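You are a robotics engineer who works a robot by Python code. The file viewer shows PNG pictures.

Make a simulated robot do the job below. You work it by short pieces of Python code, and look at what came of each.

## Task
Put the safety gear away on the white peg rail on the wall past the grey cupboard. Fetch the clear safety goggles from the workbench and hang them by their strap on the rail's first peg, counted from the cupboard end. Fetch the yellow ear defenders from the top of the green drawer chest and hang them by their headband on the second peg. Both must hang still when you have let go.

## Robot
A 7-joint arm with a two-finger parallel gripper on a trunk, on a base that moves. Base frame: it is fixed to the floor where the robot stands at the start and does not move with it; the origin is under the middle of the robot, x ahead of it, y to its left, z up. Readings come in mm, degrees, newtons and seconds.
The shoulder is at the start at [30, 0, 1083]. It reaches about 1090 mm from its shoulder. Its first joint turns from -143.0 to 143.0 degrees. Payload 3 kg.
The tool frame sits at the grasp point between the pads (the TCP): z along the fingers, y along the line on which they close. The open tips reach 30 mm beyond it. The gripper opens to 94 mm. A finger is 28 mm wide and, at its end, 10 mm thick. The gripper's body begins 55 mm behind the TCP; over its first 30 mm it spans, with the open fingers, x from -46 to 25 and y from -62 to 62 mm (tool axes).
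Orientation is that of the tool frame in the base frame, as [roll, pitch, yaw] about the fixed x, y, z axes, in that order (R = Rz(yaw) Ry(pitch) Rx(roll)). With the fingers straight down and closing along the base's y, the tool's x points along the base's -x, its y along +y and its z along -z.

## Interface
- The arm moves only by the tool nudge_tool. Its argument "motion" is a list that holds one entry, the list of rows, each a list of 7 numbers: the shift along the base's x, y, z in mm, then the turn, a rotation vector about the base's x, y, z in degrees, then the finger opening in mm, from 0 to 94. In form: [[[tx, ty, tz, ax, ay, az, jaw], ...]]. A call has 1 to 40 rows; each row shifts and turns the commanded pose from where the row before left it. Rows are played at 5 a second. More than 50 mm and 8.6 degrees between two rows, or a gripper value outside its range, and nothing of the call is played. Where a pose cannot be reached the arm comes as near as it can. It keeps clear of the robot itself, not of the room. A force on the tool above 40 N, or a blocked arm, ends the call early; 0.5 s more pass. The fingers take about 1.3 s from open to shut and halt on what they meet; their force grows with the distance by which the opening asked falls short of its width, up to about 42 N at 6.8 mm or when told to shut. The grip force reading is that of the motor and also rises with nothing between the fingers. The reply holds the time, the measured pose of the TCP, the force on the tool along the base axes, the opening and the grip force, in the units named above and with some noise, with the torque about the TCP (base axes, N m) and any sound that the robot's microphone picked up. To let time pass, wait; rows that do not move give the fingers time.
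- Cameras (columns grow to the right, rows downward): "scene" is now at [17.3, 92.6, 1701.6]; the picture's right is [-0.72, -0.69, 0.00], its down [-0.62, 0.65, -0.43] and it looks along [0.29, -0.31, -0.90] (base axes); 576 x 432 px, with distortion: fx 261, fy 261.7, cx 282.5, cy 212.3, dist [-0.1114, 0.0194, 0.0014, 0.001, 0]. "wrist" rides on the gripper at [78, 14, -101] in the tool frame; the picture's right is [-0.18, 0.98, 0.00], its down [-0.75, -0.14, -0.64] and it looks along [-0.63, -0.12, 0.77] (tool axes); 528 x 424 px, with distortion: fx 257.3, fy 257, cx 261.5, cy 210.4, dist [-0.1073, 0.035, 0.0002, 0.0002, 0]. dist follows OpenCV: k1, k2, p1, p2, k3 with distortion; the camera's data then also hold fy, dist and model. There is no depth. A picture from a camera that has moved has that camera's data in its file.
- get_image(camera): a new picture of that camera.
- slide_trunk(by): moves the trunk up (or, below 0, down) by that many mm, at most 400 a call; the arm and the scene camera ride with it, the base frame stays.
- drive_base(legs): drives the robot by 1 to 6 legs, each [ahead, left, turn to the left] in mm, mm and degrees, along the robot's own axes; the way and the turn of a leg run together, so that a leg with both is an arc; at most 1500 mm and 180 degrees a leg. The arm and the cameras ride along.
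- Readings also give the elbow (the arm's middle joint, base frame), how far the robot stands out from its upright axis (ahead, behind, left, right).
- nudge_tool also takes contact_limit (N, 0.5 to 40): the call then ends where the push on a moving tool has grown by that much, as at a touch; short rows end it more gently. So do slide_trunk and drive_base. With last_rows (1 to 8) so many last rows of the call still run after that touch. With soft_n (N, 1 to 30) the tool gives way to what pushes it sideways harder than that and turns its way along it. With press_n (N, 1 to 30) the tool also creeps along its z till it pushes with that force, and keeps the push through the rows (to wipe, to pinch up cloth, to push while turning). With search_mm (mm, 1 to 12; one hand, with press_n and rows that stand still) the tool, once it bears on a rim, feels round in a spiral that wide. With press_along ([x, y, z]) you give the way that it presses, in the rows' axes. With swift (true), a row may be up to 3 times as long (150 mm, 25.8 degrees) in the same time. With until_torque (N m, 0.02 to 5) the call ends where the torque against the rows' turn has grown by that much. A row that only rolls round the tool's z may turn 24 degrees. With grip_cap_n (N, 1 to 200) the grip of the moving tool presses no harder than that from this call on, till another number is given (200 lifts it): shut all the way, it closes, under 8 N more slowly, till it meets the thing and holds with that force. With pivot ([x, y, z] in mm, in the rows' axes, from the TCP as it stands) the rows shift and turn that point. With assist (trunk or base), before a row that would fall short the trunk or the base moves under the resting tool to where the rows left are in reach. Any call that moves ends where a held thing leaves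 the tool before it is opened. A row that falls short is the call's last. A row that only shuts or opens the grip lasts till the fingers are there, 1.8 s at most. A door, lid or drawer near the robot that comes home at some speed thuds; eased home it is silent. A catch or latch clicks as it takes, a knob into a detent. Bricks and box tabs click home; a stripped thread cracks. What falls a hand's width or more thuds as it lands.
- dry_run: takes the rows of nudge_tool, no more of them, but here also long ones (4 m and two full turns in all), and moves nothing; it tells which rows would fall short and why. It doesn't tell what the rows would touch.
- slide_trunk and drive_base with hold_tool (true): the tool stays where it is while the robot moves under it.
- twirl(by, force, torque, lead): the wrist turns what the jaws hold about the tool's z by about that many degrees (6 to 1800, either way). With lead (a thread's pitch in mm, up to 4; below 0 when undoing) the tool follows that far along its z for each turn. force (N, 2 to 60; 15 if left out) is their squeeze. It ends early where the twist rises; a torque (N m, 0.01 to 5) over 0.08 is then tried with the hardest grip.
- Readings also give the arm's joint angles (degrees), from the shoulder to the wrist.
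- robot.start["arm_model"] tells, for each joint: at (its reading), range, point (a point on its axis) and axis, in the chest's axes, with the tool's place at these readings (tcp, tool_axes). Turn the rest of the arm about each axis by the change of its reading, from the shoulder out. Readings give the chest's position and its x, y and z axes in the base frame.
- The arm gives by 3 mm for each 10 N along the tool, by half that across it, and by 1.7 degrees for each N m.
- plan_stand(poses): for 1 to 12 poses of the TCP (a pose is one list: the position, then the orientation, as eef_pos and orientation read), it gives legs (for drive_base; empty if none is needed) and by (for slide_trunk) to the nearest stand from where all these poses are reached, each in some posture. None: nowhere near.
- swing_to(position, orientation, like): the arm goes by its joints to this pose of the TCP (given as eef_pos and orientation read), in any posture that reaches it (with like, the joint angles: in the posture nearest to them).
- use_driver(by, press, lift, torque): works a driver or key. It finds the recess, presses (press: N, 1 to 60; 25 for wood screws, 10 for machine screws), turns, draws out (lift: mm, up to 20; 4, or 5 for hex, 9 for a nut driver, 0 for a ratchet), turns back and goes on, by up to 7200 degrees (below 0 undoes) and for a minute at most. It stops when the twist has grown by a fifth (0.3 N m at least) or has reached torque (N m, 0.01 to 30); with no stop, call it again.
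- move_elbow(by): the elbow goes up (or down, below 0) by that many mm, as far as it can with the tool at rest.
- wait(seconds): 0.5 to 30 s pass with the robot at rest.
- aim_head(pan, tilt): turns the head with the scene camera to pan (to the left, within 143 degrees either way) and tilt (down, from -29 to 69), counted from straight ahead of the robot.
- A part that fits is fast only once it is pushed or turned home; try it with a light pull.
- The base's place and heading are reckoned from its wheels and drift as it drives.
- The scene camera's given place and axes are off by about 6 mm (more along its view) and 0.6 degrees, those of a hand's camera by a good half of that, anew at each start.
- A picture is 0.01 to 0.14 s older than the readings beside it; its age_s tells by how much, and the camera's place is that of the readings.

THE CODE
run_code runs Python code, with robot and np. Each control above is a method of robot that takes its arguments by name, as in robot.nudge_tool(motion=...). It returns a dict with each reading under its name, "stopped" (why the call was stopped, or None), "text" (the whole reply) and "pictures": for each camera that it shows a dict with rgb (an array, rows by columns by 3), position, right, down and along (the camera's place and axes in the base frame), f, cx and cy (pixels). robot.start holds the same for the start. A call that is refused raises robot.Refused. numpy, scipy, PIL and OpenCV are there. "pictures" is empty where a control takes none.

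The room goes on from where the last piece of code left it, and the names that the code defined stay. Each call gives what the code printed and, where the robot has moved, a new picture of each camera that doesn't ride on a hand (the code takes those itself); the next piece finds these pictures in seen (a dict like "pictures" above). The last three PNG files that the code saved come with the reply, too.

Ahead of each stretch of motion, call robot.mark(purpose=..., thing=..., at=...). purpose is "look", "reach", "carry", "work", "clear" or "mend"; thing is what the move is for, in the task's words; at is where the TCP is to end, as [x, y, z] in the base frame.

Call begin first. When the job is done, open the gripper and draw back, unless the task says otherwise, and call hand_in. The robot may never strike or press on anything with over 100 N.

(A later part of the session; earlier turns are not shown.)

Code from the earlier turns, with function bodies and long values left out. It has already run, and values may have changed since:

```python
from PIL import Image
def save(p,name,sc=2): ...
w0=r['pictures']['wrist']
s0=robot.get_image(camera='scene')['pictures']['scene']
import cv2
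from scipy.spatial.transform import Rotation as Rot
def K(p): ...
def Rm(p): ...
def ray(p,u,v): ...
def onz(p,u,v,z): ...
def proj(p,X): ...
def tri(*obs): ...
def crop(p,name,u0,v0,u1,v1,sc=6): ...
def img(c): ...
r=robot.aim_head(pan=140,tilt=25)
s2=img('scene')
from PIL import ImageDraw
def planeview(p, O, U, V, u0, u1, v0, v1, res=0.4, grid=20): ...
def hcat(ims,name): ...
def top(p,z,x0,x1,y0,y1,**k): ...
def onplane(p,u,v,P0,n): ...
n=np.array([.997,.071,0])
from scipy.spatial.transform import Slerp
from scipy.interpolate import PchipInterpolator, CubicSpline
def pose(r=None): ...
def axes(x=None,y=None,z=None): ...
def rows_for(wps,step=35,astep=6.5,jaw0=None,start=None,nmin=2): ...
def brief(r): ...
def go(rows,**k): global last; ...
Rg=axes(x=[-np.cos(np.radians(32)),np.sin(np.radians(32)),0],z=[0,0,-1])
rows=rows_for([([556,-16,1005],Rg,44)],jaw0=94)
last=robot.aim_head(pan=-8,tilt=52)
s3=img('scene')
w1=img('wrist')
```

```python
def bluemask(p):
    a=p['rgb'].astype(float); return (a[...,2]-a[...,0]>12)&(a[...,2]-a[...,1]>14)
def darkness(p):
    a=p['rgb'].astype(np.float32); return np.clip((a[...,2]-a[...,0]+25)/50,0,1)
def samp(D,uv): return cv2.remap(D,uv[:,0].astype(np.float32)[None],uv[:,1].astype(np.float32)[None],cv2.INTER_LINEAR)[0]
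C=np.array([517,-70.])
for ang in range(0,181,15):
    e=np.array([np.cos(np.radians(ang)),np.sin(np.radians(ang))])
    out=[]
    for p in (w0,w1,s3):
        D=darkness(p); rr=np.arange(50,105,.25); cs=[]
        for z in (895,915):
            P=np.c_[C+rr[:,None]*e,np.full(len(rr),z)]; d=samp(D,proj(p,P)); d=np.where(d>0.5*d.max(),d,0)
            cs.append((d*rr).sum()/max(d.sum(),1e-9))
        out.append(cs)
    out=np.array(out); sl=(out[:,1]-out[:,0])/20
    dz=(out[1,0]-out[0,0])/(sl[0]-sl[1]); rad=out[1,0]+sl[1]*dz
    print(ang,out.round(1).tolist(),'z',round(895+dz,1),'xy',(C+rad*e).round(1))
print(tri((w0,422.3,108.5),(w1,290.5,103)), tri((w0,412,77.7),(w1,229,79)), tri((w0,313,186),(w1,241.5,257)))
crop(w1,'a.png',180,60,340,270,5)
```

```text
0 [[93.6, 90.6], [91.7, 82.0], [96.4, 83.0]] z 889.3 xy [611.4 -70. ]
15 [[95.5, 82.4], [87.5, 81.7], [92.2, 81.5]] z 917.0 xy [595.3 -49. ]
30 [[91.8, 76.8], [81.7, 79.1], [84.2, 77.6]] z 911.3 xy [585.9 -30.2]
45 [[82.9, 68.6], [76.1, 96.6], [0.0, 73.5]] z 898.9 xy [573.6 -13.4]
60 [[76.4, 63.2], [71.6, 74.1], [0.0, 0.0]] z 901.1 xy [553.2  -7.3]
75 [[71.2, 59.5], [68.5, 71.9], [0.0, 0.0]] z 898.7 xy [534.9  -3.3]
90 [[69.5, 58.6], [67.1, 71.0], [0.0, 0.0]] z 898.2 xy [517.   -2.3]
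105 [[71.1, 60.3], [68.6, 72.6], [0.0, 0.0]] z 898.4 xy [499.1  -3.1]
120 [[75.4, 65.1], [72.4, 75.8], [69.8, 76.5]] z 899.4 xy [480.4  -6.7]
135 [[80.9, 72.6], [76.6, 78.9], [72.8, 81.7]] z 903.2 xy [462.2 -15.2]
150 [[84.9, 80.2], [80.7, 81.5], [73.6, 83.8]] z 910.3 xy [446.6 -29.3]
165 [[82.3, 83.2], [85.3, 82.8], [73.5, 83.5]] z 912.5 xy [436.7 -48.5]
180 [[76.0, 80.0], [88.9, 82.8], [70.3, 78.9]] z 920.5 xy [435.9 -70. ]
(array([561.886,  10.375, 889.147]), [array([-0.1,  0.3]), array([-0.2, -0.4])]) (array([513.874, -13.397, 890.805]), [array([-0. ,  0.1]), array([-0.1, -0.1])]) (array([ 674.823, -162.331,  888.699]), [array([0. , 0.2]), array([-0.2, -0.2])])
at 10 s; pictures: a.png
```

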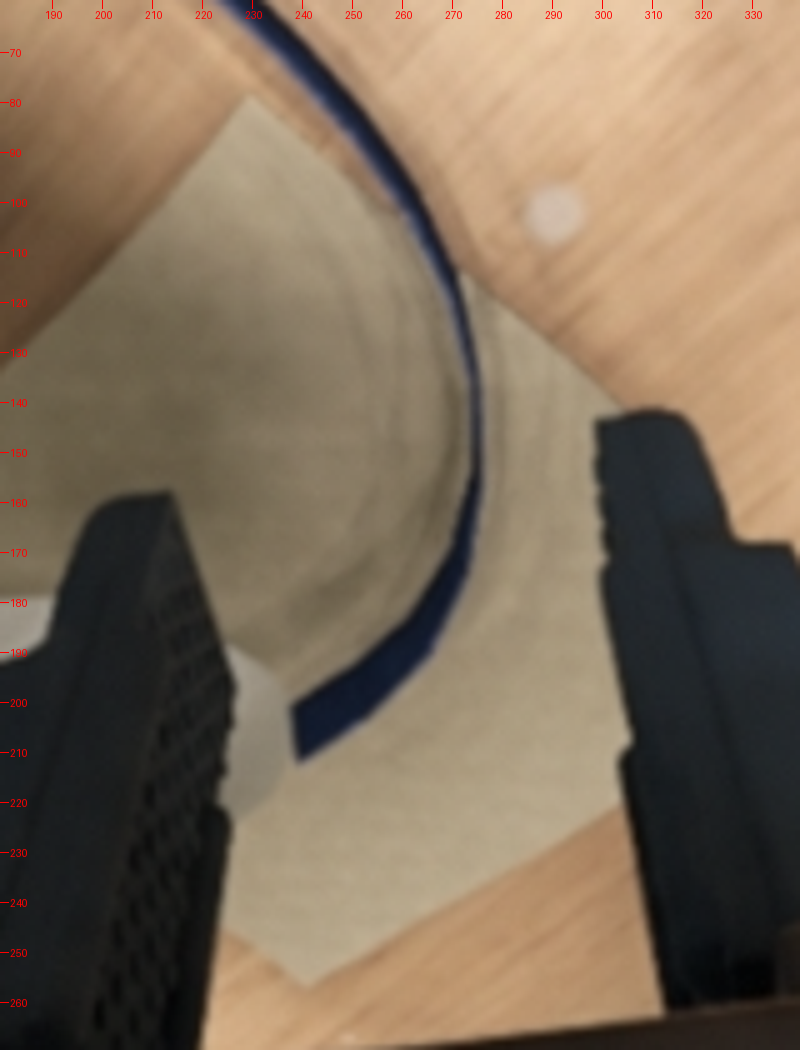

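```python
def tool2base(t,r=None):
    p,R=pose(r); return p+R.apply(np.array(t,float))
for t in [(14,22,30),(14,-22,30),(10,22,30),(10,-22,30),(-10,-22,30),(-14,-22,30)]: print(t,proj(w1,tool2base(t)))
for t in [(14,47,30),(14,-47,30),(10,47,30),(10,-47,30)]: print(t,proj(w0,tool2base(t,robot.start)))
p,R=pose()
X,e=tri((w1,298.5,143.5),({**w1,'position':np.array(w1['position'])+R.apply([0,43.8,0])},214,157.5)); print(R.inv().apply(X-p),e)
p,R=pose(robot.start)
X,e=tri((w0,346.5,136),({**w0,'position':np.array(w0['position'])+R.apply([0,94,0])},171.5,166)); print(R.inv().apply(X-p),e)
im=top(w1,904,520,620,-70,30,res=.15,grid=10); im.save('a.png')
```

```text
(14, 22, 30) [[296.776 139.196]]
(14, -22, 30) [[219.027 152.646]]
(10, 22, 30) [[297.518 145.79 ]]
(10, -22, 30) [[220.985 158.799]]
(-10, -22, 30) [[229.96  186.887]]
(-14, -22, 30) [[231.605 192.011]]
(14, 47, 30) [[337.934 136.327]]
(14, -47, 30) [[176.058 164.042]]
(10, 47, 30) [[337.99  142.937]]
(10, -47, 30) [[178.576 169.762]]
[17.591 21.837 17.516] [array([-0. , -0.3]), array([0. , 0.2])]
[18.424 48.949 19.708] [array([-0. ,  0.1]), array([-0. , -0.1])]
at 10 s; pictures: a.png
```

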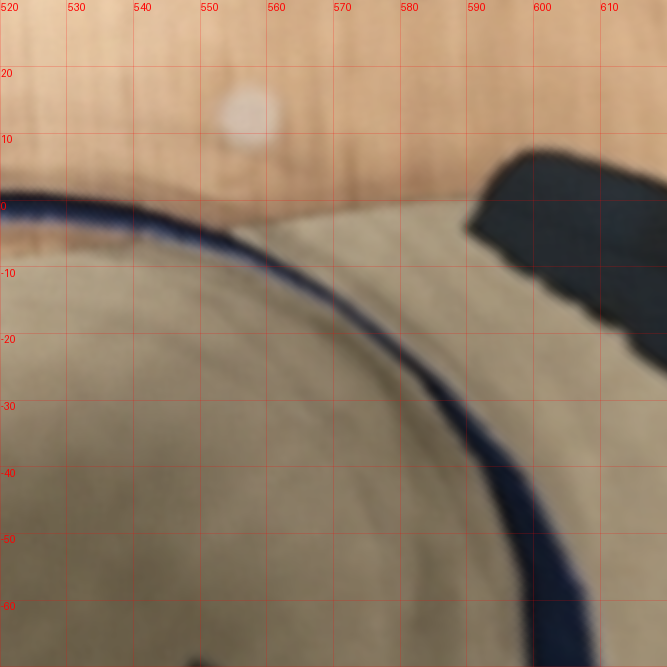

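```python
Rg=axes(x=[-np.cos(np.radians(35)),np.sin(np.radians(35)),0],z=[0,0,-1])
robot.mark(purpose='reach',thing='clear safety goggles',at=[570,-16.5,917])
go(rows_for([([570,-16.5,932],Rg,30)],jaw0=44,step=25))
w2=img('wrist'); save(w2,'w.png')
hcat([top(w2,904,520,620,-70,30,res=.2,grid=10),top(w2,889.5,520,620,-70,30,res=.2,grid=10)],'a.png')
```

```text
clock: 12.1
eef_pos: [572.5, -17.2, 931.0]
orientation: [180.0, 0.0, 145.1]
ft_force: [-0.1, 0.2, 0.5]
torque: [0.0, 0.02, 0.0]
gripper_width: 29.5
grip_force: 0.2
joint angles: [11.2, 18.7, -10.1, 21.9, 19.1, 12.1, 25.1]
elbow: [450.9, 4.8, 1358.7]
joints allow a turn about the tool's z of: [150.0, -210.0]
trunk travel left (down, up): [-175.0, 215.0]
robot x, y, heading: [1.2, -4.3, -0.2]
stands out: [628.0, 265.0, 235.0, 235.0]
chest position: [2.1, 0.7, 1167.7]
chest axes: [[1.0, 0.0, -0.0029], [0.0, 1.0, -0.0005], [0.0029, 0.0005, 1.0]]
head pan, tilt: [-7.9, 52.0]
at 12 s; pictures: scene, w.png, a.png
```

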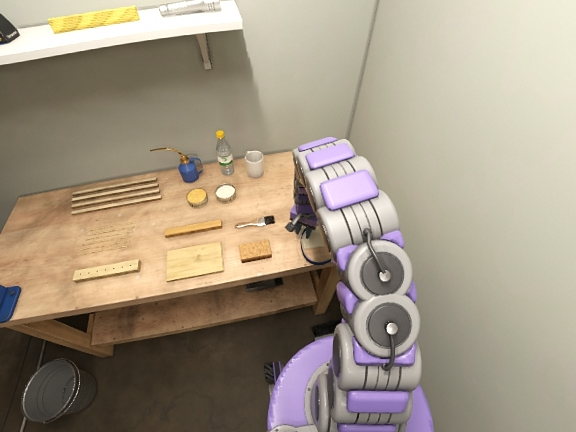

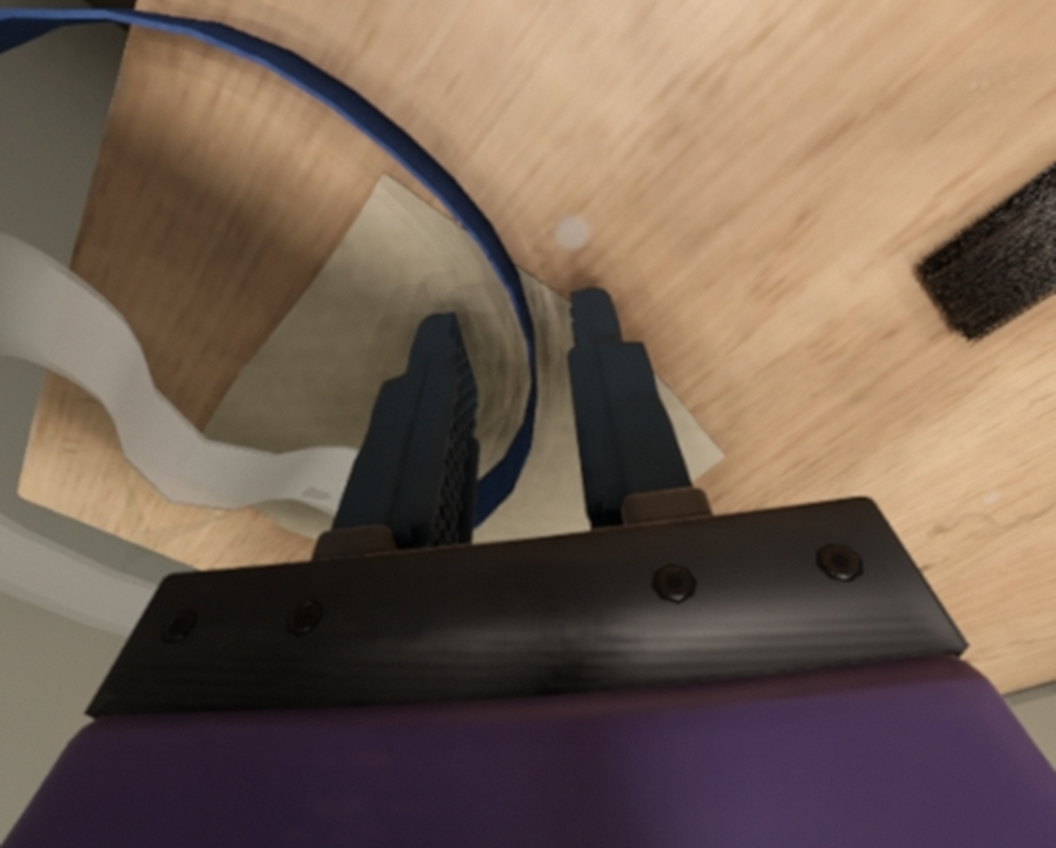

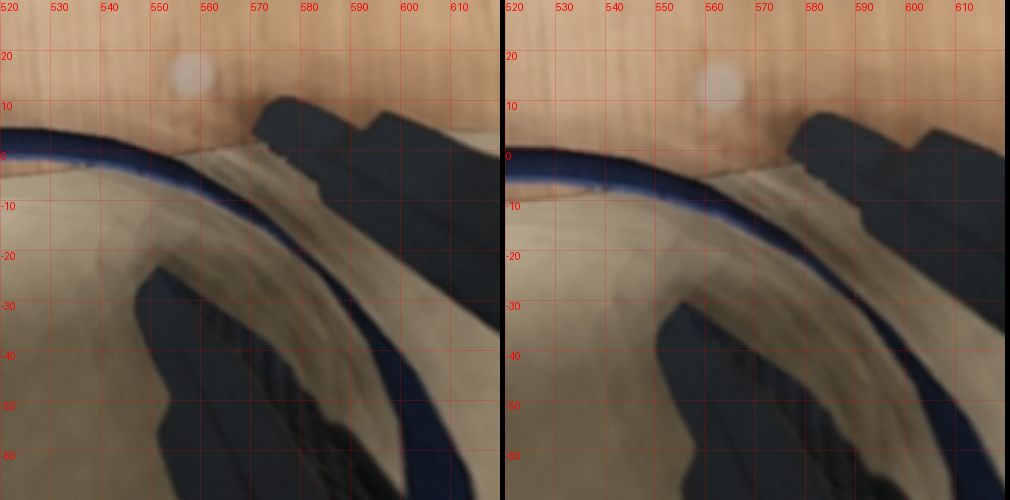

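```python
go([[0,0,-4,0,0,0,24],[0,0,-4,0,0,0,20],[0,0,-3,0,0,0,18],[0,0,-2,0,0,0,18]],contact_limit=3)
w3=img('wrist'); save(w3,'w.png')
```

```text
clock: 13.8
eef_pos: [570.6, -16.8, 917.3]
orientation: [179.9, -0.1, 145.1]
ft_force: [-0.5, -0.1, 0.5]
torque: [0.0, 0.01, 0.03]
gripper_width: 18.3
grip_force: 0.0
joint angles: [11.1, 19.2, -9.9, 21.9, 19.1, 11.5, 24.8]
elbow: [454.7, 1.1, 1350.2]
joints allow a turn about the tool's z of: [150.0, -210.0]
trunk travel left (down, up): [-175.0, 215.0]
robot x, y, heading: [1.2, -4.3, -0.2]
stands out: [626.0, 265.0, 235.0, 235.0]
chest position: [1.9, 0.7, 1167.7]
chest axes: [[1.0, 0.0, -0.0028], [0.0, 1.0, -0.0004], [0.0028, 0.0004, 1.0]]
head pan, tilt: [-7.9, 52.0]
at 14 s; pictures: scene, w.png
```

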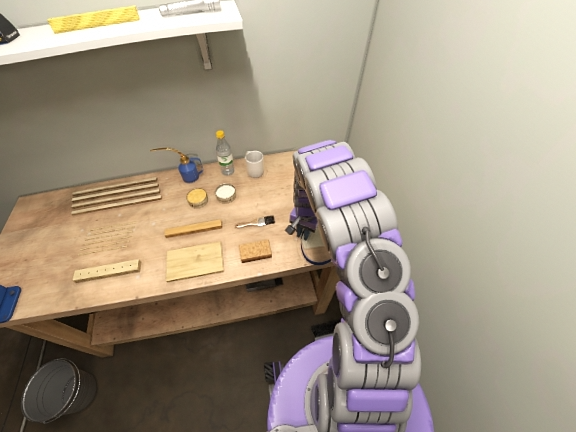

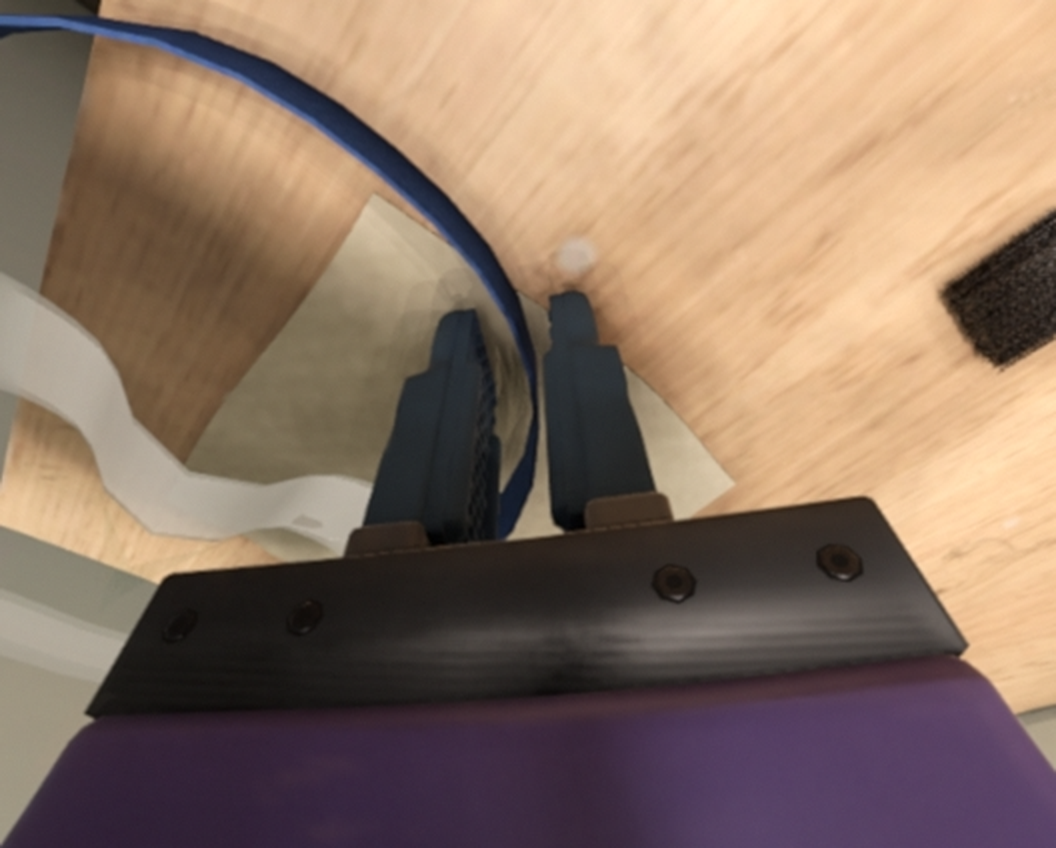

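```python
go([[0.6,0.8,-1.5,0,0,0,12],[0,0,0,0,0,0,0]],contact_limit=6)
w4=img('wrist'); save(w4,'w.png')
```

```text
clock: 14.6
eef_pos: [572.1, -16.3, 915.3]
orientation: [-179.8, -0.3, 145.2]
ft_force: [-0.2, -0.1, 0.4]
torque: [-0.06, 0.05, 0.03]
gripper_width: 3.4
grip_force: 41.8
joint angles: [11.3, 19.3, -10.3, 21.8, 19.0, 11.6, 25.3]
elbow: [454.3, 1.1, 1348.5]
joints allow a turn about the tool's z of: [150.0, -210.0]
trunk travel left (down, up): [-175.0, 215.0]
robot x, y, heading: [1.2, -4.3, -0.2]
stands out: [628.0, 265.0, 235.0, 235.0]
chest position: [2.0, 0.7, 1167.7]
chest axes: [[1.0, 0.0, -0.0028], [0.0, 1.0, -0.0004], [0.0028, 0.0004, 1.0]]
head pan, tilt: [-7.9, 52.0]
at 15 s; pictures: scene, w.png
```

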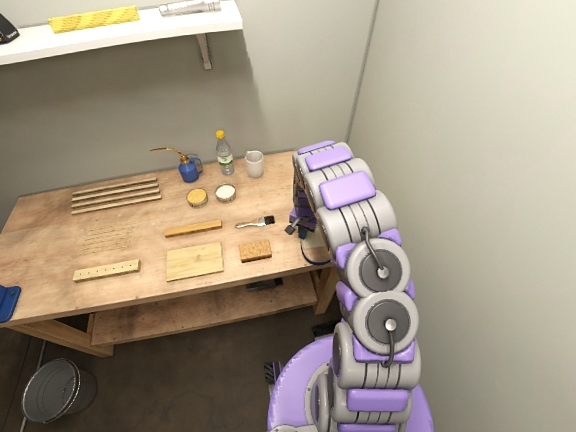

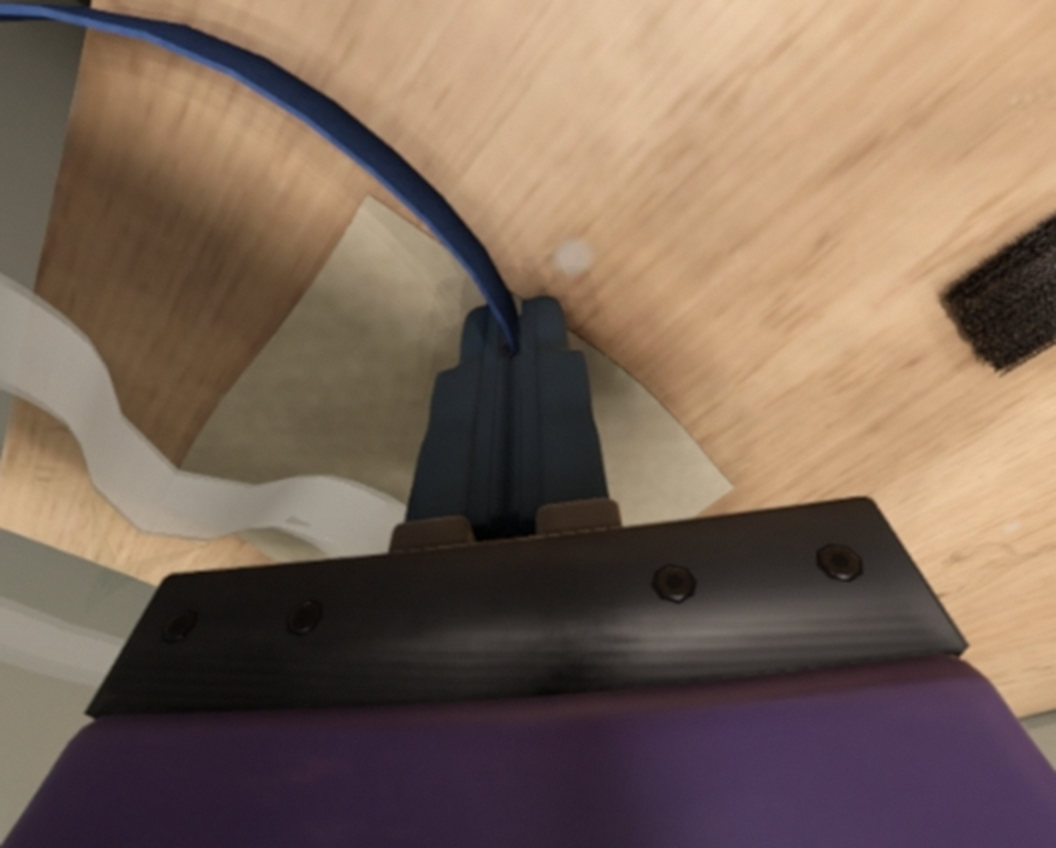

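```python
pG,RG=pose()
gog=dict(apex=RG.inv().apply(np.array([516,-3.5,898])-pG),com=RG.inv().apply(np.array([519,-122,922])-pG),A=RG.inv().apply([-.025,1,0]),N=RG.inv().apply([0,0,1.]))
print(gog)
robot.mark(purpose='carry',thing='clear safety goggles',at=[565,-10,1030])
go(rows_for([([565,-10,1030],RG,0)],step=28))
w5=img('wrist'); save(w5,'w.png')
```

```text
{'apex': array([ 53.28 , -21.445,  17.654]), 'com': array([ -16.686, -117.123,   -6.379]), 'A': array([0.591, 0.807, 0.   ]), 'N': array([ 0.005, -0.003, -1.   ])}
clock: 16.5
eef_pos: [564.2, -10.3, 1028.9]
orientation: [179.6, -0.1, 145.1]
ft_force: [0.7, -0.9, -0.3]
torque: [0.08, -0.07, 0.0]
gripper_width: 3.9
grip_force: 41.8
joint angles: [9.7, 14.5, -9.3, 22.4, 19.2, 15.5, 24.9]
elbow: [413.7, 11.1, 1437.2]
joints allow a turn about the tool's z of: [150.0, -220.0]
trunk travel left (down, up): [-175.0, 215.0]
robot x, y, heading: [1.2, -4.3, -0.2]
stands out: [621.0, 265.0, 235.0, 235.0]
chest position: [1.9, 0.8, 1167.6]
chest axes: [[1.0, 0.0, -0.0028], [0.0, 1.0, -0.0005], [0.0028, 0.0005, 1.0]]
head pan, tilt: [-7.9, 52.0]
at 16 s; pictures: scene, w.png
```

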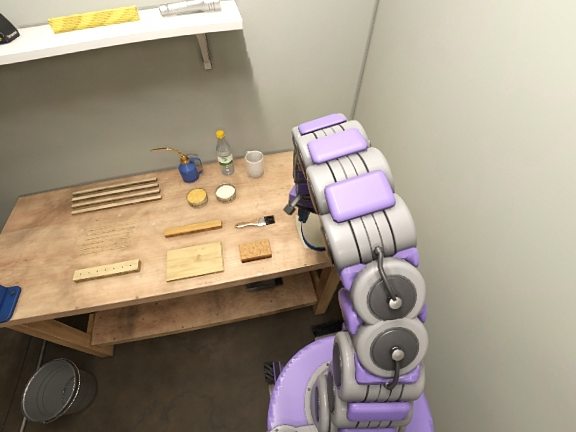

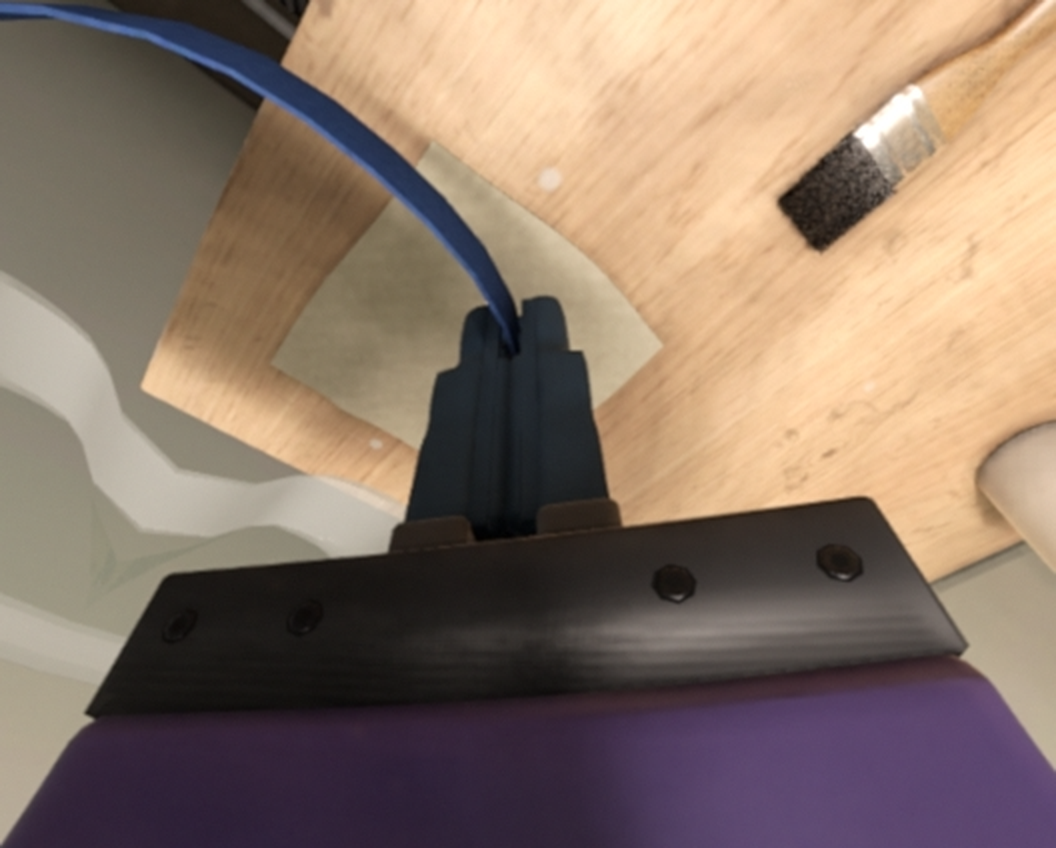

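```python
def hangR(obj,heading,tilt):
    t=np.radians(tilt); Rz=Rot.from_euler('z',heading,degrees=True)
    A=Rz.apply([-np.sin(t),0,np.cos(t)]);N=Rz.apply([-np.cos(t),0,-np.sin(t)])
    return Rot.align_vectors([A,N],[obj['A'],obj['N']])[0]
Rc=hangR(gog,0,8); print(Rc.as_matrix(), Rc.apply(gog['apex']),Rc.apply(gog['com']))
for tgt in ([560,-40,1340],[520,-60,1340],[600,-60,1360]):
    rows=rows_for([(tgt,Rc,0)])
    print(len(rows),robot.dry_run(motion=[rows]))
```

```text
[[-0.087 -0.109  0.99 ]
 [ 0.807 -0.591  0.006]
 [ 0.585  0.799  0.139]] [15.156 55.763 16.468] [   7.887   55.725 -104.257]
22 {'stopped': None, 'text': 'would fall short: row 16, 17, 18, 19, 20, 21, 22 (row 16: joint 4 at its end (1 is at the shoulder); short by 15.0 mm and 6.0 degrees; the last pose is in reach with the trunk moved by -150.0 mm; with assist the robot looks for a place from which the rows are in reach)', 'would fall short': 'row 16, 17, 18, 19, 20, 21, 22 (row 16: joint 4 at its end (1 is at the shoulder); short by 15.0 mm and 6.0 degrees; the last pose is in reach with the trunk moved by -150.0 mm; with assist the robot looks for a place from which the rows are in reach)', 'pictures': {}}
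22 {'stopped': None, 'text': 'would fall short: row 14, 15, 16, 17, 18, 19, 20, 21, 22 (row 14: joint 3, 4 at its end (1 is at the shoulder); short by 5.0 mm and 2.0 degrees; no clear posture reaches the last pose from here; it does with the base -100.0 mm ahead and 0.0 to the left; it does with the tool turned by [-3.0, 24.0, 18.0] degrees about the base axes; with assist the robot looks for a place from which the rows are in reach)', 'would fall short': 'row 14, 15, 16, 17, 18, 19, 20, 21, 22 (row 14: joint 3, 4 at its end (1 is at the shoulder); short by 5.0 mm and 2.0 degrees; no clear posture reaches the last pose from here; it does with the base -100.0 mm ahead and 0.0 to the left; it does with the tool turned by [-3.0, 24.0, 18.0] degrees about the base axes; with assist the robot looks for a place from which the rows are in reach)', 'pictures': {}}
22 {'stopped': None, 'text': 'would fall short: row 20, 21 (row 20: joint 4 at its end (1 is at the shoulder); short by 10.0 mm and 4.0 degrees; the last pose is in reach with the trunk moved by -50.0 mm; with assist the robot looks for a place from which the rows are in reach)', 'would fall short': 'row 20, 21 (row 20: joint 4 at its end (1 is at the shoulder); short by 10.0 mm and 4.0 degrees; the last pose is in reach with the trunk moved by -50.0 mm; with assist the robot looks for a place from which the rows are in reach)', 'pictures': {}}
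at 16 s; pictures: scene
```

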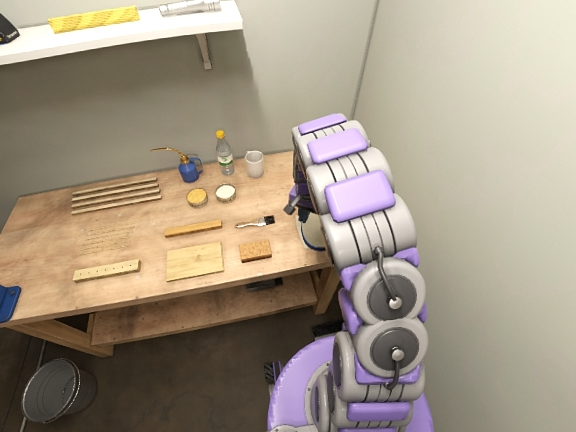

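```python
from scipy.optimize import least_squares
AM=robot.start['arm_model']; q0=np.array(AM['at']); qr=np.array(AM['range'])
def fk(q,full=False):
    R=Rot.identity();t=np.zeros(3);pts=[]
    for i in range(7):
        a=np.array(AM['axis'][i]);P=np.array(AM['point'][i]);pts.append(R.apply(P)+t)
        Ri=Rot.from_rotvec(a*np.radians(q[i]-q0[i])); t=t+R.apply(P-Ri.apply(P)); R=R*Ri
    p=R.apply(AM['tcp'])+t; Rt=R*Rot.from_matrix(np.array(AM['tool_axes']).T)
    return (p,Rt,np.array(pts)) if full else (p,Rt)
p,Rt,pts=fk(last['joint angles'],True); print(p+last['chest position'],Rt.as_euler('xyz',degrees=True)); print(pts+last['chest position'])
def ik(p,R,qi,w=0.3):
    qi=np.array(qi,float); g=np.array([1,3,2,4,1,3,1.])
    def f(q):
        a,b=fk(q); return np.r_[a-p,(b*R.inv()).as_rotvec(degrees=True)*4,w*0.05*g*(q-qi)]
    s=least_squares(f,np.clip(qi,qr[:,0]+.01,qr[:,1]-.01),bounds=(qr[:,0],qr[:,1])); return s.x.round(1),round(np.linalg.norm(s.fun[:6]),1)
for tgt in ([600,-60,1360],[640,-60,1360],[640,-60,1400],[600,-60,1420],[700,-60,1400],[760,-60,1400],[820,-60,1400]):
    print(tgt,ik(np.array(tgt)-last['chest position'],Rc,[5,5,0,30,0,-20,-50]),robot.dry_run(motion=[rows_for([(tgt,Rc,0)])])['text'][:150])
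```

```text
[ 526.72   -15.666 1035.341] [179.33    0.243 145.069]
[[  29.7      1.7   1083.5  ]
 [  61.917   -3.757 1300.399]
 [ 153.848  -21.556 1399.506]
 [ 395.192    3.887 1447.374]
 [ 444.35    -4.458 1400.869]
 [ 524.666  -17.057 1230.327]
 [ 525.313  -16.691 1170.331]]
[600, -60, 1360] (array([  0.9,   4.5,  36. ,  29.3, -35.2, -12.7,  84.2]), np.float64(0.0)) would fall short: row 20, 21 (row 20: joint 4 at its end (1 is at the shoulder); short by 10.0 mm and 4.0 degrees; the last pose is in reach with the 
[640, -60, 1360] (array([ -3.9,   5.6,  31. ,  26.7, -34.1, -12.4,  95.6]), np.float64(0.0)) every row is in reach
[640, -60, 1400] (array([ -5.4,   3. ,  35.9,  25.8, -32.6,  -9.2,  85.5]), np.float64(0.0)) every row is in reach
[600, -60, 1420] (array([  0.4,   1.8,  36. ,  28.4, -26.4,  -9.9,  77.9]), np.float64(0.0)) every row is in reach
[700, -60, 1400] (array([ -8.6,   6.5,  23.5,  22.4, -30.1,  -9.5, 110.2]), np.float64(0.0)) every row is in reach
[760, -60, 1400] (array([ -4.8,  10.4,  11.2,  18.7, -23.7,  -8.3, 129.8]), np.float64(0.0)) every row is in reach
[820, -60, 1400] (array([-25.8,  14.8,  30.7,  10.4, 100. ,   8.7, -14.3]), np.float64(0.0)) every row is in reach
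at 16 s; pictures: scene
```

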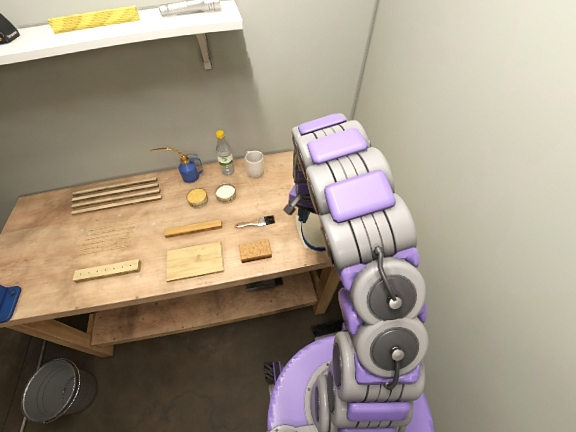

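```python
def leg_to(x,y,h,frm=None):
    x0,y0,h0=frm if frm is not None else last['robot x, y, heading']
    d=Rot.from_euler('z',-h0,degrees=True).apply([x-x0,y-y0,0])[:2]; dh=(h-h0+180)%360-180; t=np.radians(dh)
    V=np.eye(2) if abs(t)<1e-6 else np.array([[np.sin(t),-(1-np.cos(t))],[1-np.cos(t),np.sin(t)]])/t
    a=np.linalg.solve(V,d); return [float(a[0]),float(a[1]),float(dh)]
def drive(legs,**k):
    global last
    last=robot.drive_base(legs=legs,**k); print(last['text']); return last
print(onz(s3,319,148,890),onz(s3,241,22,1400),onz(s3,241,22,1450))
robot.mark(purpose='carry',thing='clear safety goggles',at=[650,-60,1400])
go(rows_for([([650,-60,1400],Rc,0)]))
w6=img('wrist'); save(w6,'w.png')
```

```text
[1069.188 -198.718  890.   ] [1321.215  127.51  1400.   ] [1121.197  127.556 1450.   ]
clock: 22.1
eef_pos: [650.1, -57.8, 1402.8]
orientation: [80.6, -35.8, 95.8]
ft_force: [-0.3, -0.8, -0.6]
torque: [-0.05, 0.01, 0.0]
gripper_width: 3.2
grip_force: 42.1
joint angles: [2.9, 3.8, 29.8, 32.9, -23.6, -17.1, 83.0]
elbow: [238.9, -170.0, 1464.5]
joints allow a turn about the tool's z of: [100.0, -360.0]
trunk travel left (down, up): [-175.0, 215.0]
robot x, y, heading: [1.2, -4.3, -0.2]
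stands out: [682.0, 265.0, 235.0, 254.0]
chest position: [1.3, 0.4, 1165.4]
chest axes: [[1.0, 0.0, -0.0018], [0.0, 1.0, 0.0003], [0.0018, -0.0003, 1.0]]
head pan, tilt: [-7.9, 52.0]
at 22 s; pictures: scene, w.png
```

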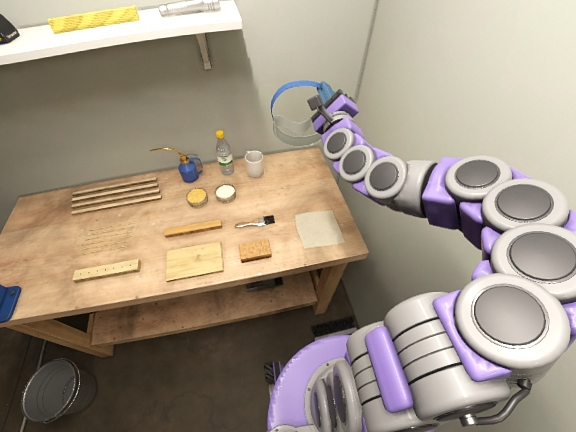

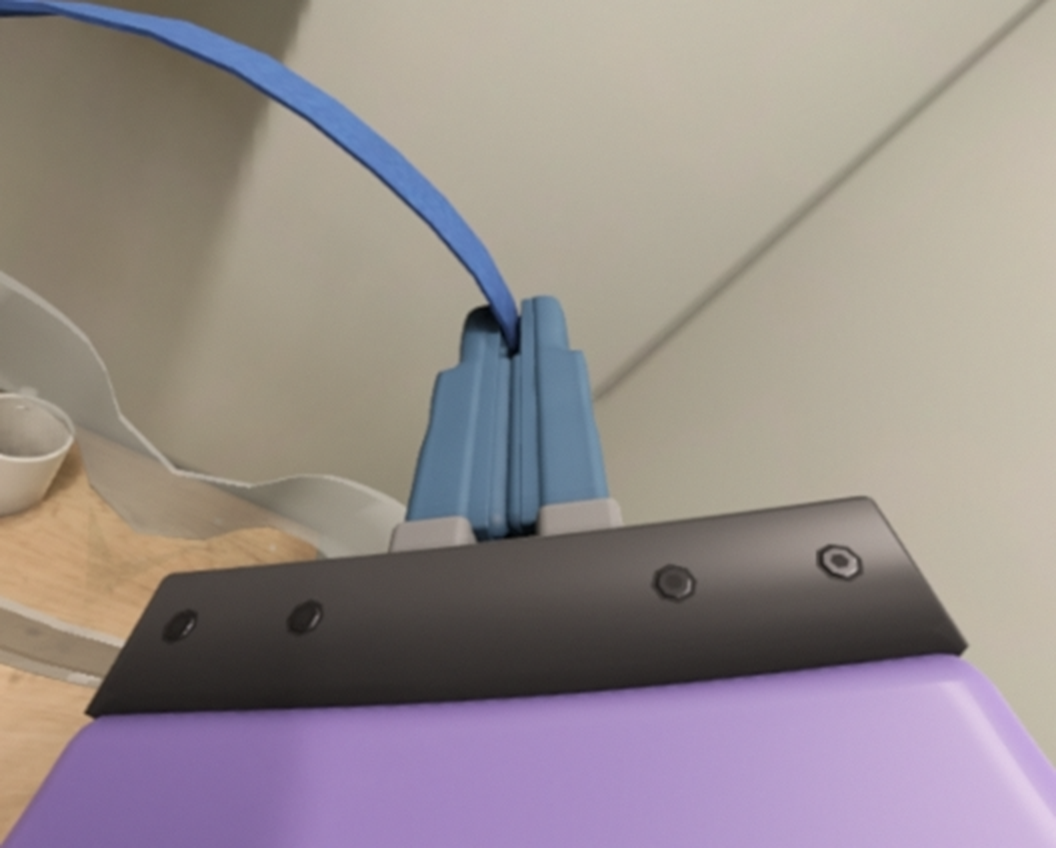

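```python
robot.mark(purpose='carry',thing='clear safety goggles',at=[-1900,540,1400])
last=robot.aim_head(pan=0,tilt=30)
l1=leg_to(-450,200,90); l2=leg_to(-1250,540,184,frm=(-450,200,90)); print(l1,l2)
drive([l1,l2])
s4=img('scene'); save(s4,'s.png'); w7=img('wrist'); save(w7,'w.png')
```

```text
[-194.9060955953077, 514.7349788747624, 90.19999999999999] [916.3256268202472, 333.0536280498457, 94.0]
clock: 32.5
eef_pos: [-1888.4, 580.5, 1401.9]
orientation: [80.6, -35.8, -81.5]
ft_force: [0.5, 0.5, -1.8]
torque: [0.03, 0.0, 0.0]
gripper_width: 3.6
grip_force: 42.2
joint angles: [2.9, 3.8, 29.8, 32.9, -23.6, -17.1, 83.0]
elbow: [-1482.2, 710.5, 1464.8]
trunk travel left (down, up): [-174.0, 216.0]
robot x, y, heading: [-1236.6, 554.7, -177.1]
stands out: [682.0, 289.0, 258.0, 254.0]
chest position: [-1238.4, 554.9, 1167.5]
chest axes: [[-0.9987, -0.0506, -0.002], [0.0506, -0.9987, 0.0002], [-0.002, 0.0001, 1.0]]
head pan, tilt: [0.1, 30.0]
cut short: leg 1, 2
at 32 s; pictures: scene, s.png, w.png
```

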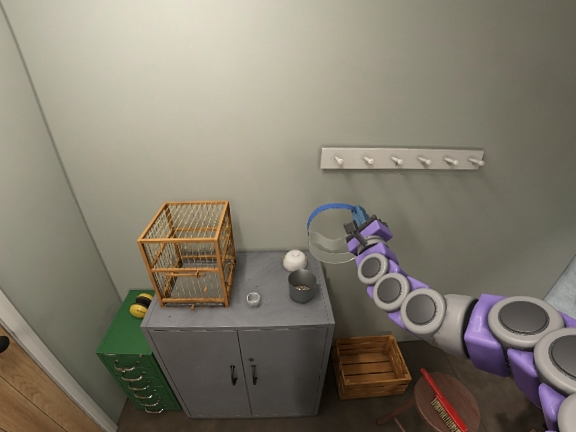

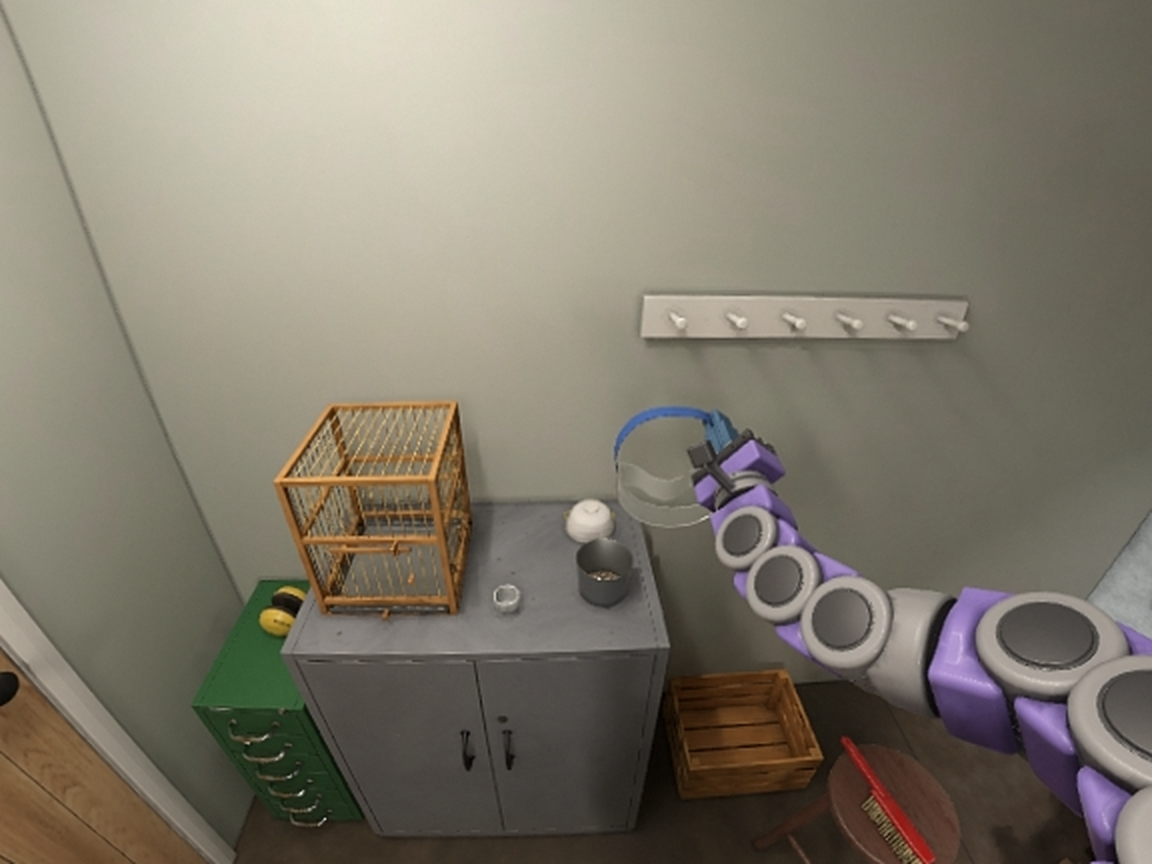

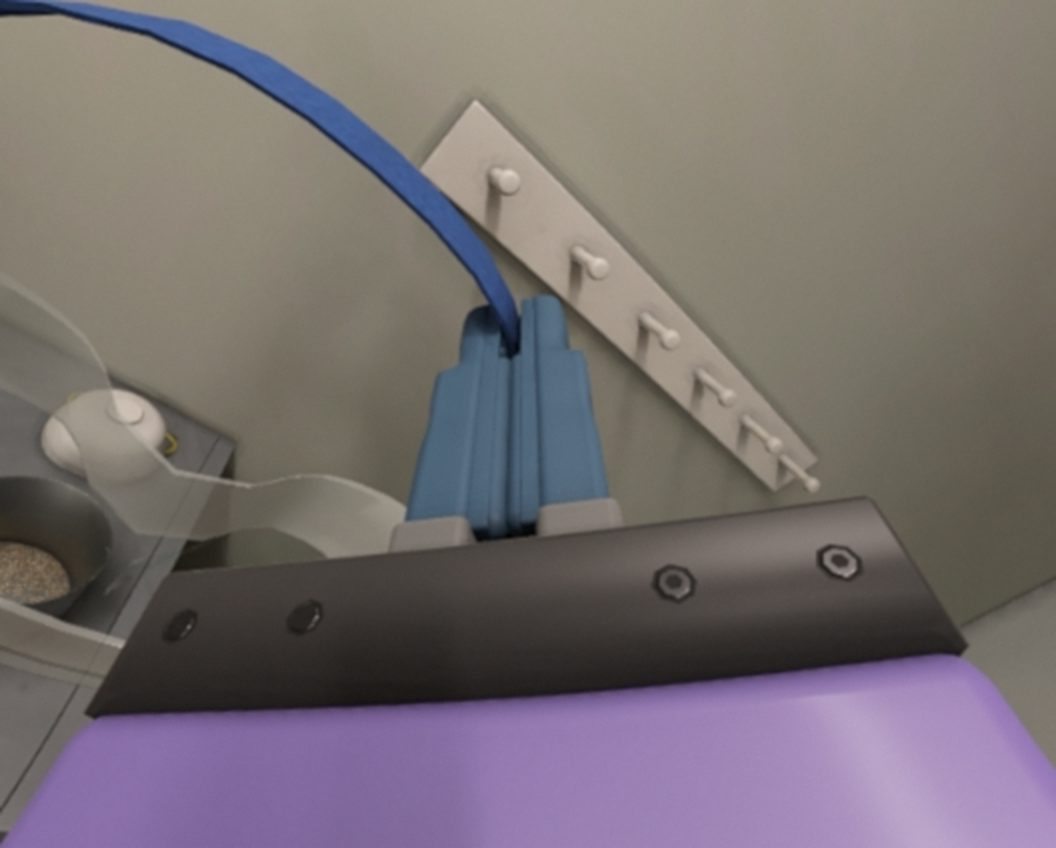

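```python
print(last['stopped'])
crop(s4,'a.png',310,135,495,185,6)
crop(w7,'b.png',200,40,420,255,5)
```

```text
None
at 32 s; pictures: a.png, b.png
```

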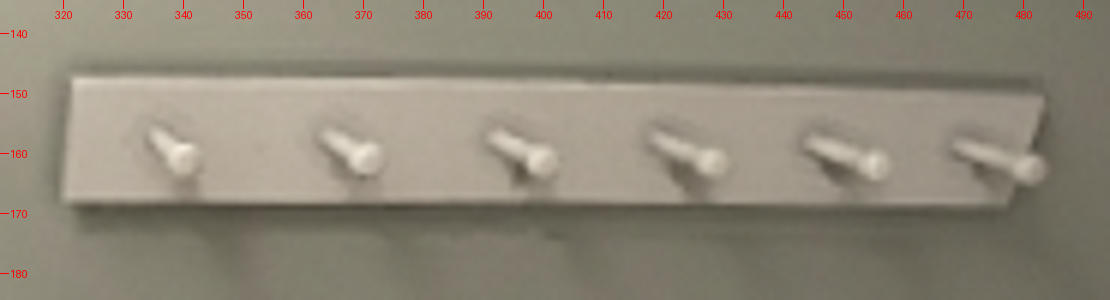

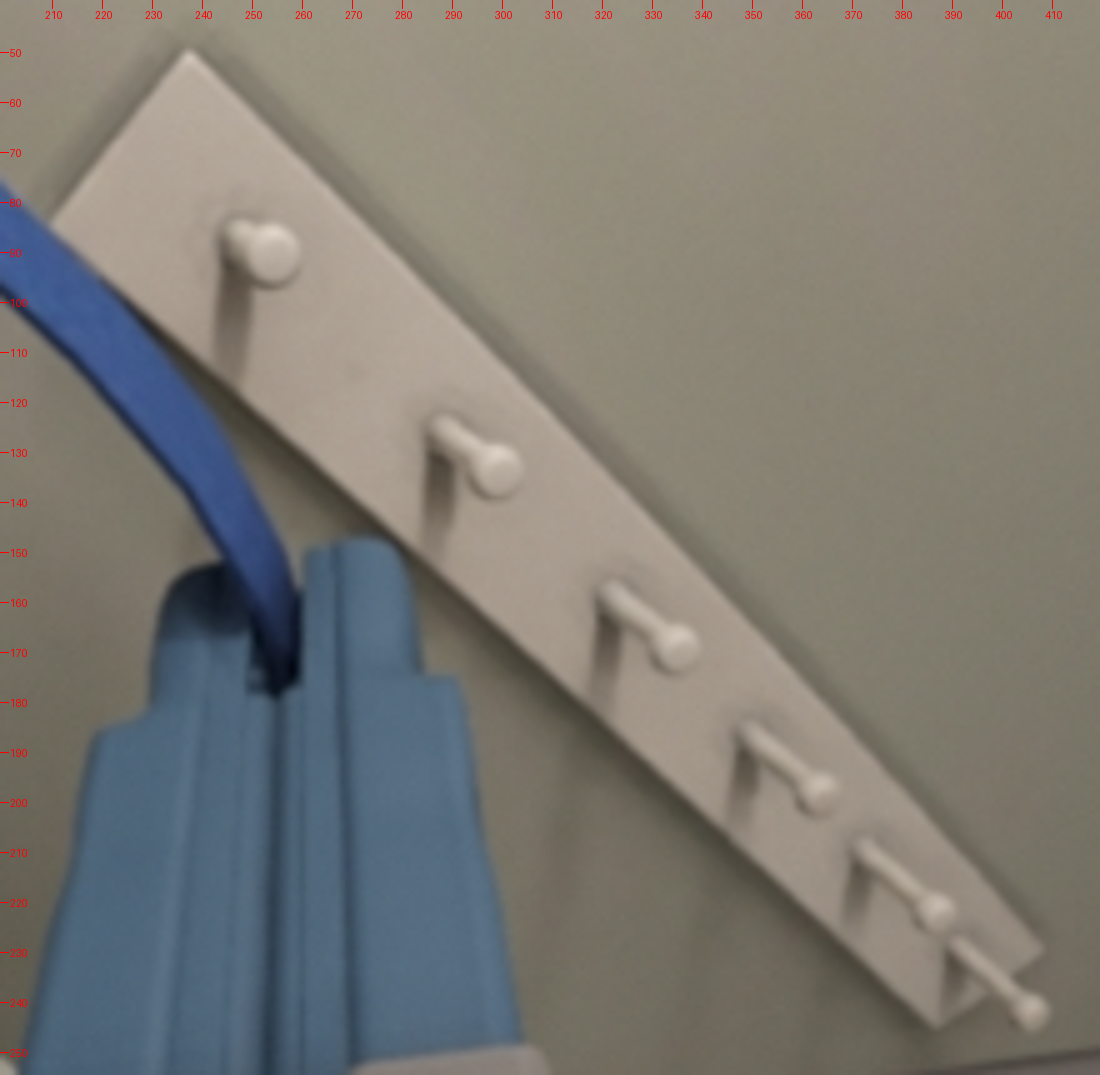

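```python
np.set_printoptions(precision=1,suppress=True)
ks=[(340,161),(370.3,161),(399.6,161.2),(428,161.6),(455,162),(481,162.5)]
kw=[(253.7,90.7),(298.7,133.7),(334.6,169),(363,198),(386.5,222),(405.3,242)]
bs=[(335.5,156.8),(364,157),(391.5,157.3),(418.5,157.7),(444.5,158.3),(469,159)]
bw=[(247,87.5),(288,126),(321.5,158.5),(349,186),(371.5,209.5),(390,229)]
for a,b in zip(ks,kw): print('knob',tri((s4,*a),(w7,*b)))
for a,b in zip(bs,bw): print('root',tri((s4,*a),(w7,*b)))
print('TL',tri((s4,321.5,147.5),(w7,237,49.5)),'TR',tri((s4,483.5,150.5),(w7,408.3,229.3)),'BR',tri((s4,477,168.7),(w7,387,245)))
print('cup back corner',tri((s4,308.5,250.5),(w7,117,220)))
for n,(u,v,z) in dict(cupFR0=(636,829,0),cupFL0=(378,837,0),cupFR=(670,647,890),cupFL=(282,653,890),cupBR=(617,501,890),chFL=(194,705,615),chBL=(259,580,615),chFR0=(361,820,0),stool=(893,810,450),stoolleg=(755,852,0),wall=(236,850,0)).items(): print(n,onz(s4,u/2-.25,v/2-.25,z))
```

```text
knob (array([-2301.4,   586.5,  1409.5]), [array([-0.8,  0.2]), array([1.6, 0.8])])
knob (array([-2321.2,   715.2,  1407.7]), [array([-0.3, -0.1]), array([0.3, 0.5])])
knob (array([-2328.4,   840.5,  1408.3]), [array([0.1, 0.1]), array([-0.1, -0.2])])
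knob (array([-2337.7,   966. ,  1408. ]), [array([0.2, 0.2]), array([-0. , -0.4])])
knob (array([-2343.6,  1088.5,  1409. ]), [array([0.3, 0.4]), array([ 0. , -0.7])])
knob (array([-2356.3,  1216.3,  1408.1]), [array([0.3, 0.5]), array([ 0.1, -0.8])])
root (array([-2385.5,   579.8,  1398.9]), [array([-0.9,  0.3]), array([1.6, 0.8])])
root (array([-2403. ,   709.3,  1397.4]), [array([-0.3, -0. ]), array([0.3, 0.4])])
root (array([-2407.1,   834.2,  1398.3]), [array([0.2, 0.1]), array([-0.2, -0.4])])
root (array([-2412.9,   958.9,  1398.7]), [array([0.3, 0.3]), array([-0.1, -0.7])])
root (array([-2422.4,  1085.3,  1397.6]), [array([0.4, 0.5]), array([-0. , -0.9])])
root (array([-2432.8,  1210.3,  1396.4]), [array([0.4, 0.6]), array([ 0.1, -1. ])])
TL (array([-2372. ,   515.9,  1441.4]), [array([-0.9,  0.4]), array([1.9, 0.7])]) TR (array([-2439.3,  1271.4,  1438.8]), [array([0.3, 0.5]), array([ 0. , -0.7])]) BR (array([-2435.4,  1267.5,  1350.9]), [array([0.3, 0.6]), array([ 0.1, -0.9])])
cup back corner (array([-2551.7,   514.4,   749.8]), [array([1.5, 1.4]), array([-0.9, -3.3])])
cupFR0 [-1957.2   585.2     0. ]
cupFL0 [-1882.6  -171.9     0. ]
cupFR [-1942.6   579.9   890. ]
cupFL [-1875.5  -168.8   890. ]
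cupBR [-2389.6   491.5   890. ]
chFL [-1895.2  -501.    615. ]
chBL [-2294.9  -552.1   615. ]
chFR0 [-1923.   -238.5     0. ]
stool [-1828.2  1134.7   450. ]
stoolleg [-1901.4   926.1     0. ]
wall [-1798.2  -582.2     0. ]
at 32 s; pictures: none, as the robot has not moved
```

```python
robot.mark(purpose='carry',thing='clear safety goggles',at=[-2190,652,1402])
drive([leg_to(-1545,645,184.3)])
s5=img('scene'); w8=img('wrist'); save(w8,'w.png'); crop(s5,'a.png',250,150,450,260,5)
```

```text
clock: 35.0
eef_pos: [-2193.3, 656.6, 1402.3]
orientation: [80.6, -35.9, -80.0]
ft_force: [1.1, 0.1, -0.7]
torque: [0.06, 0.0, 0.02]
gripper_width: 3.6
grip_force: 42.3
joint angles: [3.0, 3.8, 29.8, 32.9, -23.6, -17.0, 83.0]
elbow: [-1792.9, 798.6, 1465.7]
trunk travel left (down, up): [-174.0, 216.0]
robot x, y, heading: [-1541.0, 646.2, -175.6]
stands out: [682.0, 292.0, 257.0, 257.0]
chest position: [-1542.8, 647.5, 1166.9]
chest axes: [[-0.9972, -0.0746, -0.0018], [0.0746, -0.9972, 0.0003], [-0.0018, 0.0002, 1.0]]
head pan, tilt: [0.1, 30.0]
at 35 s; pictures: scene, w.png, a.png
```

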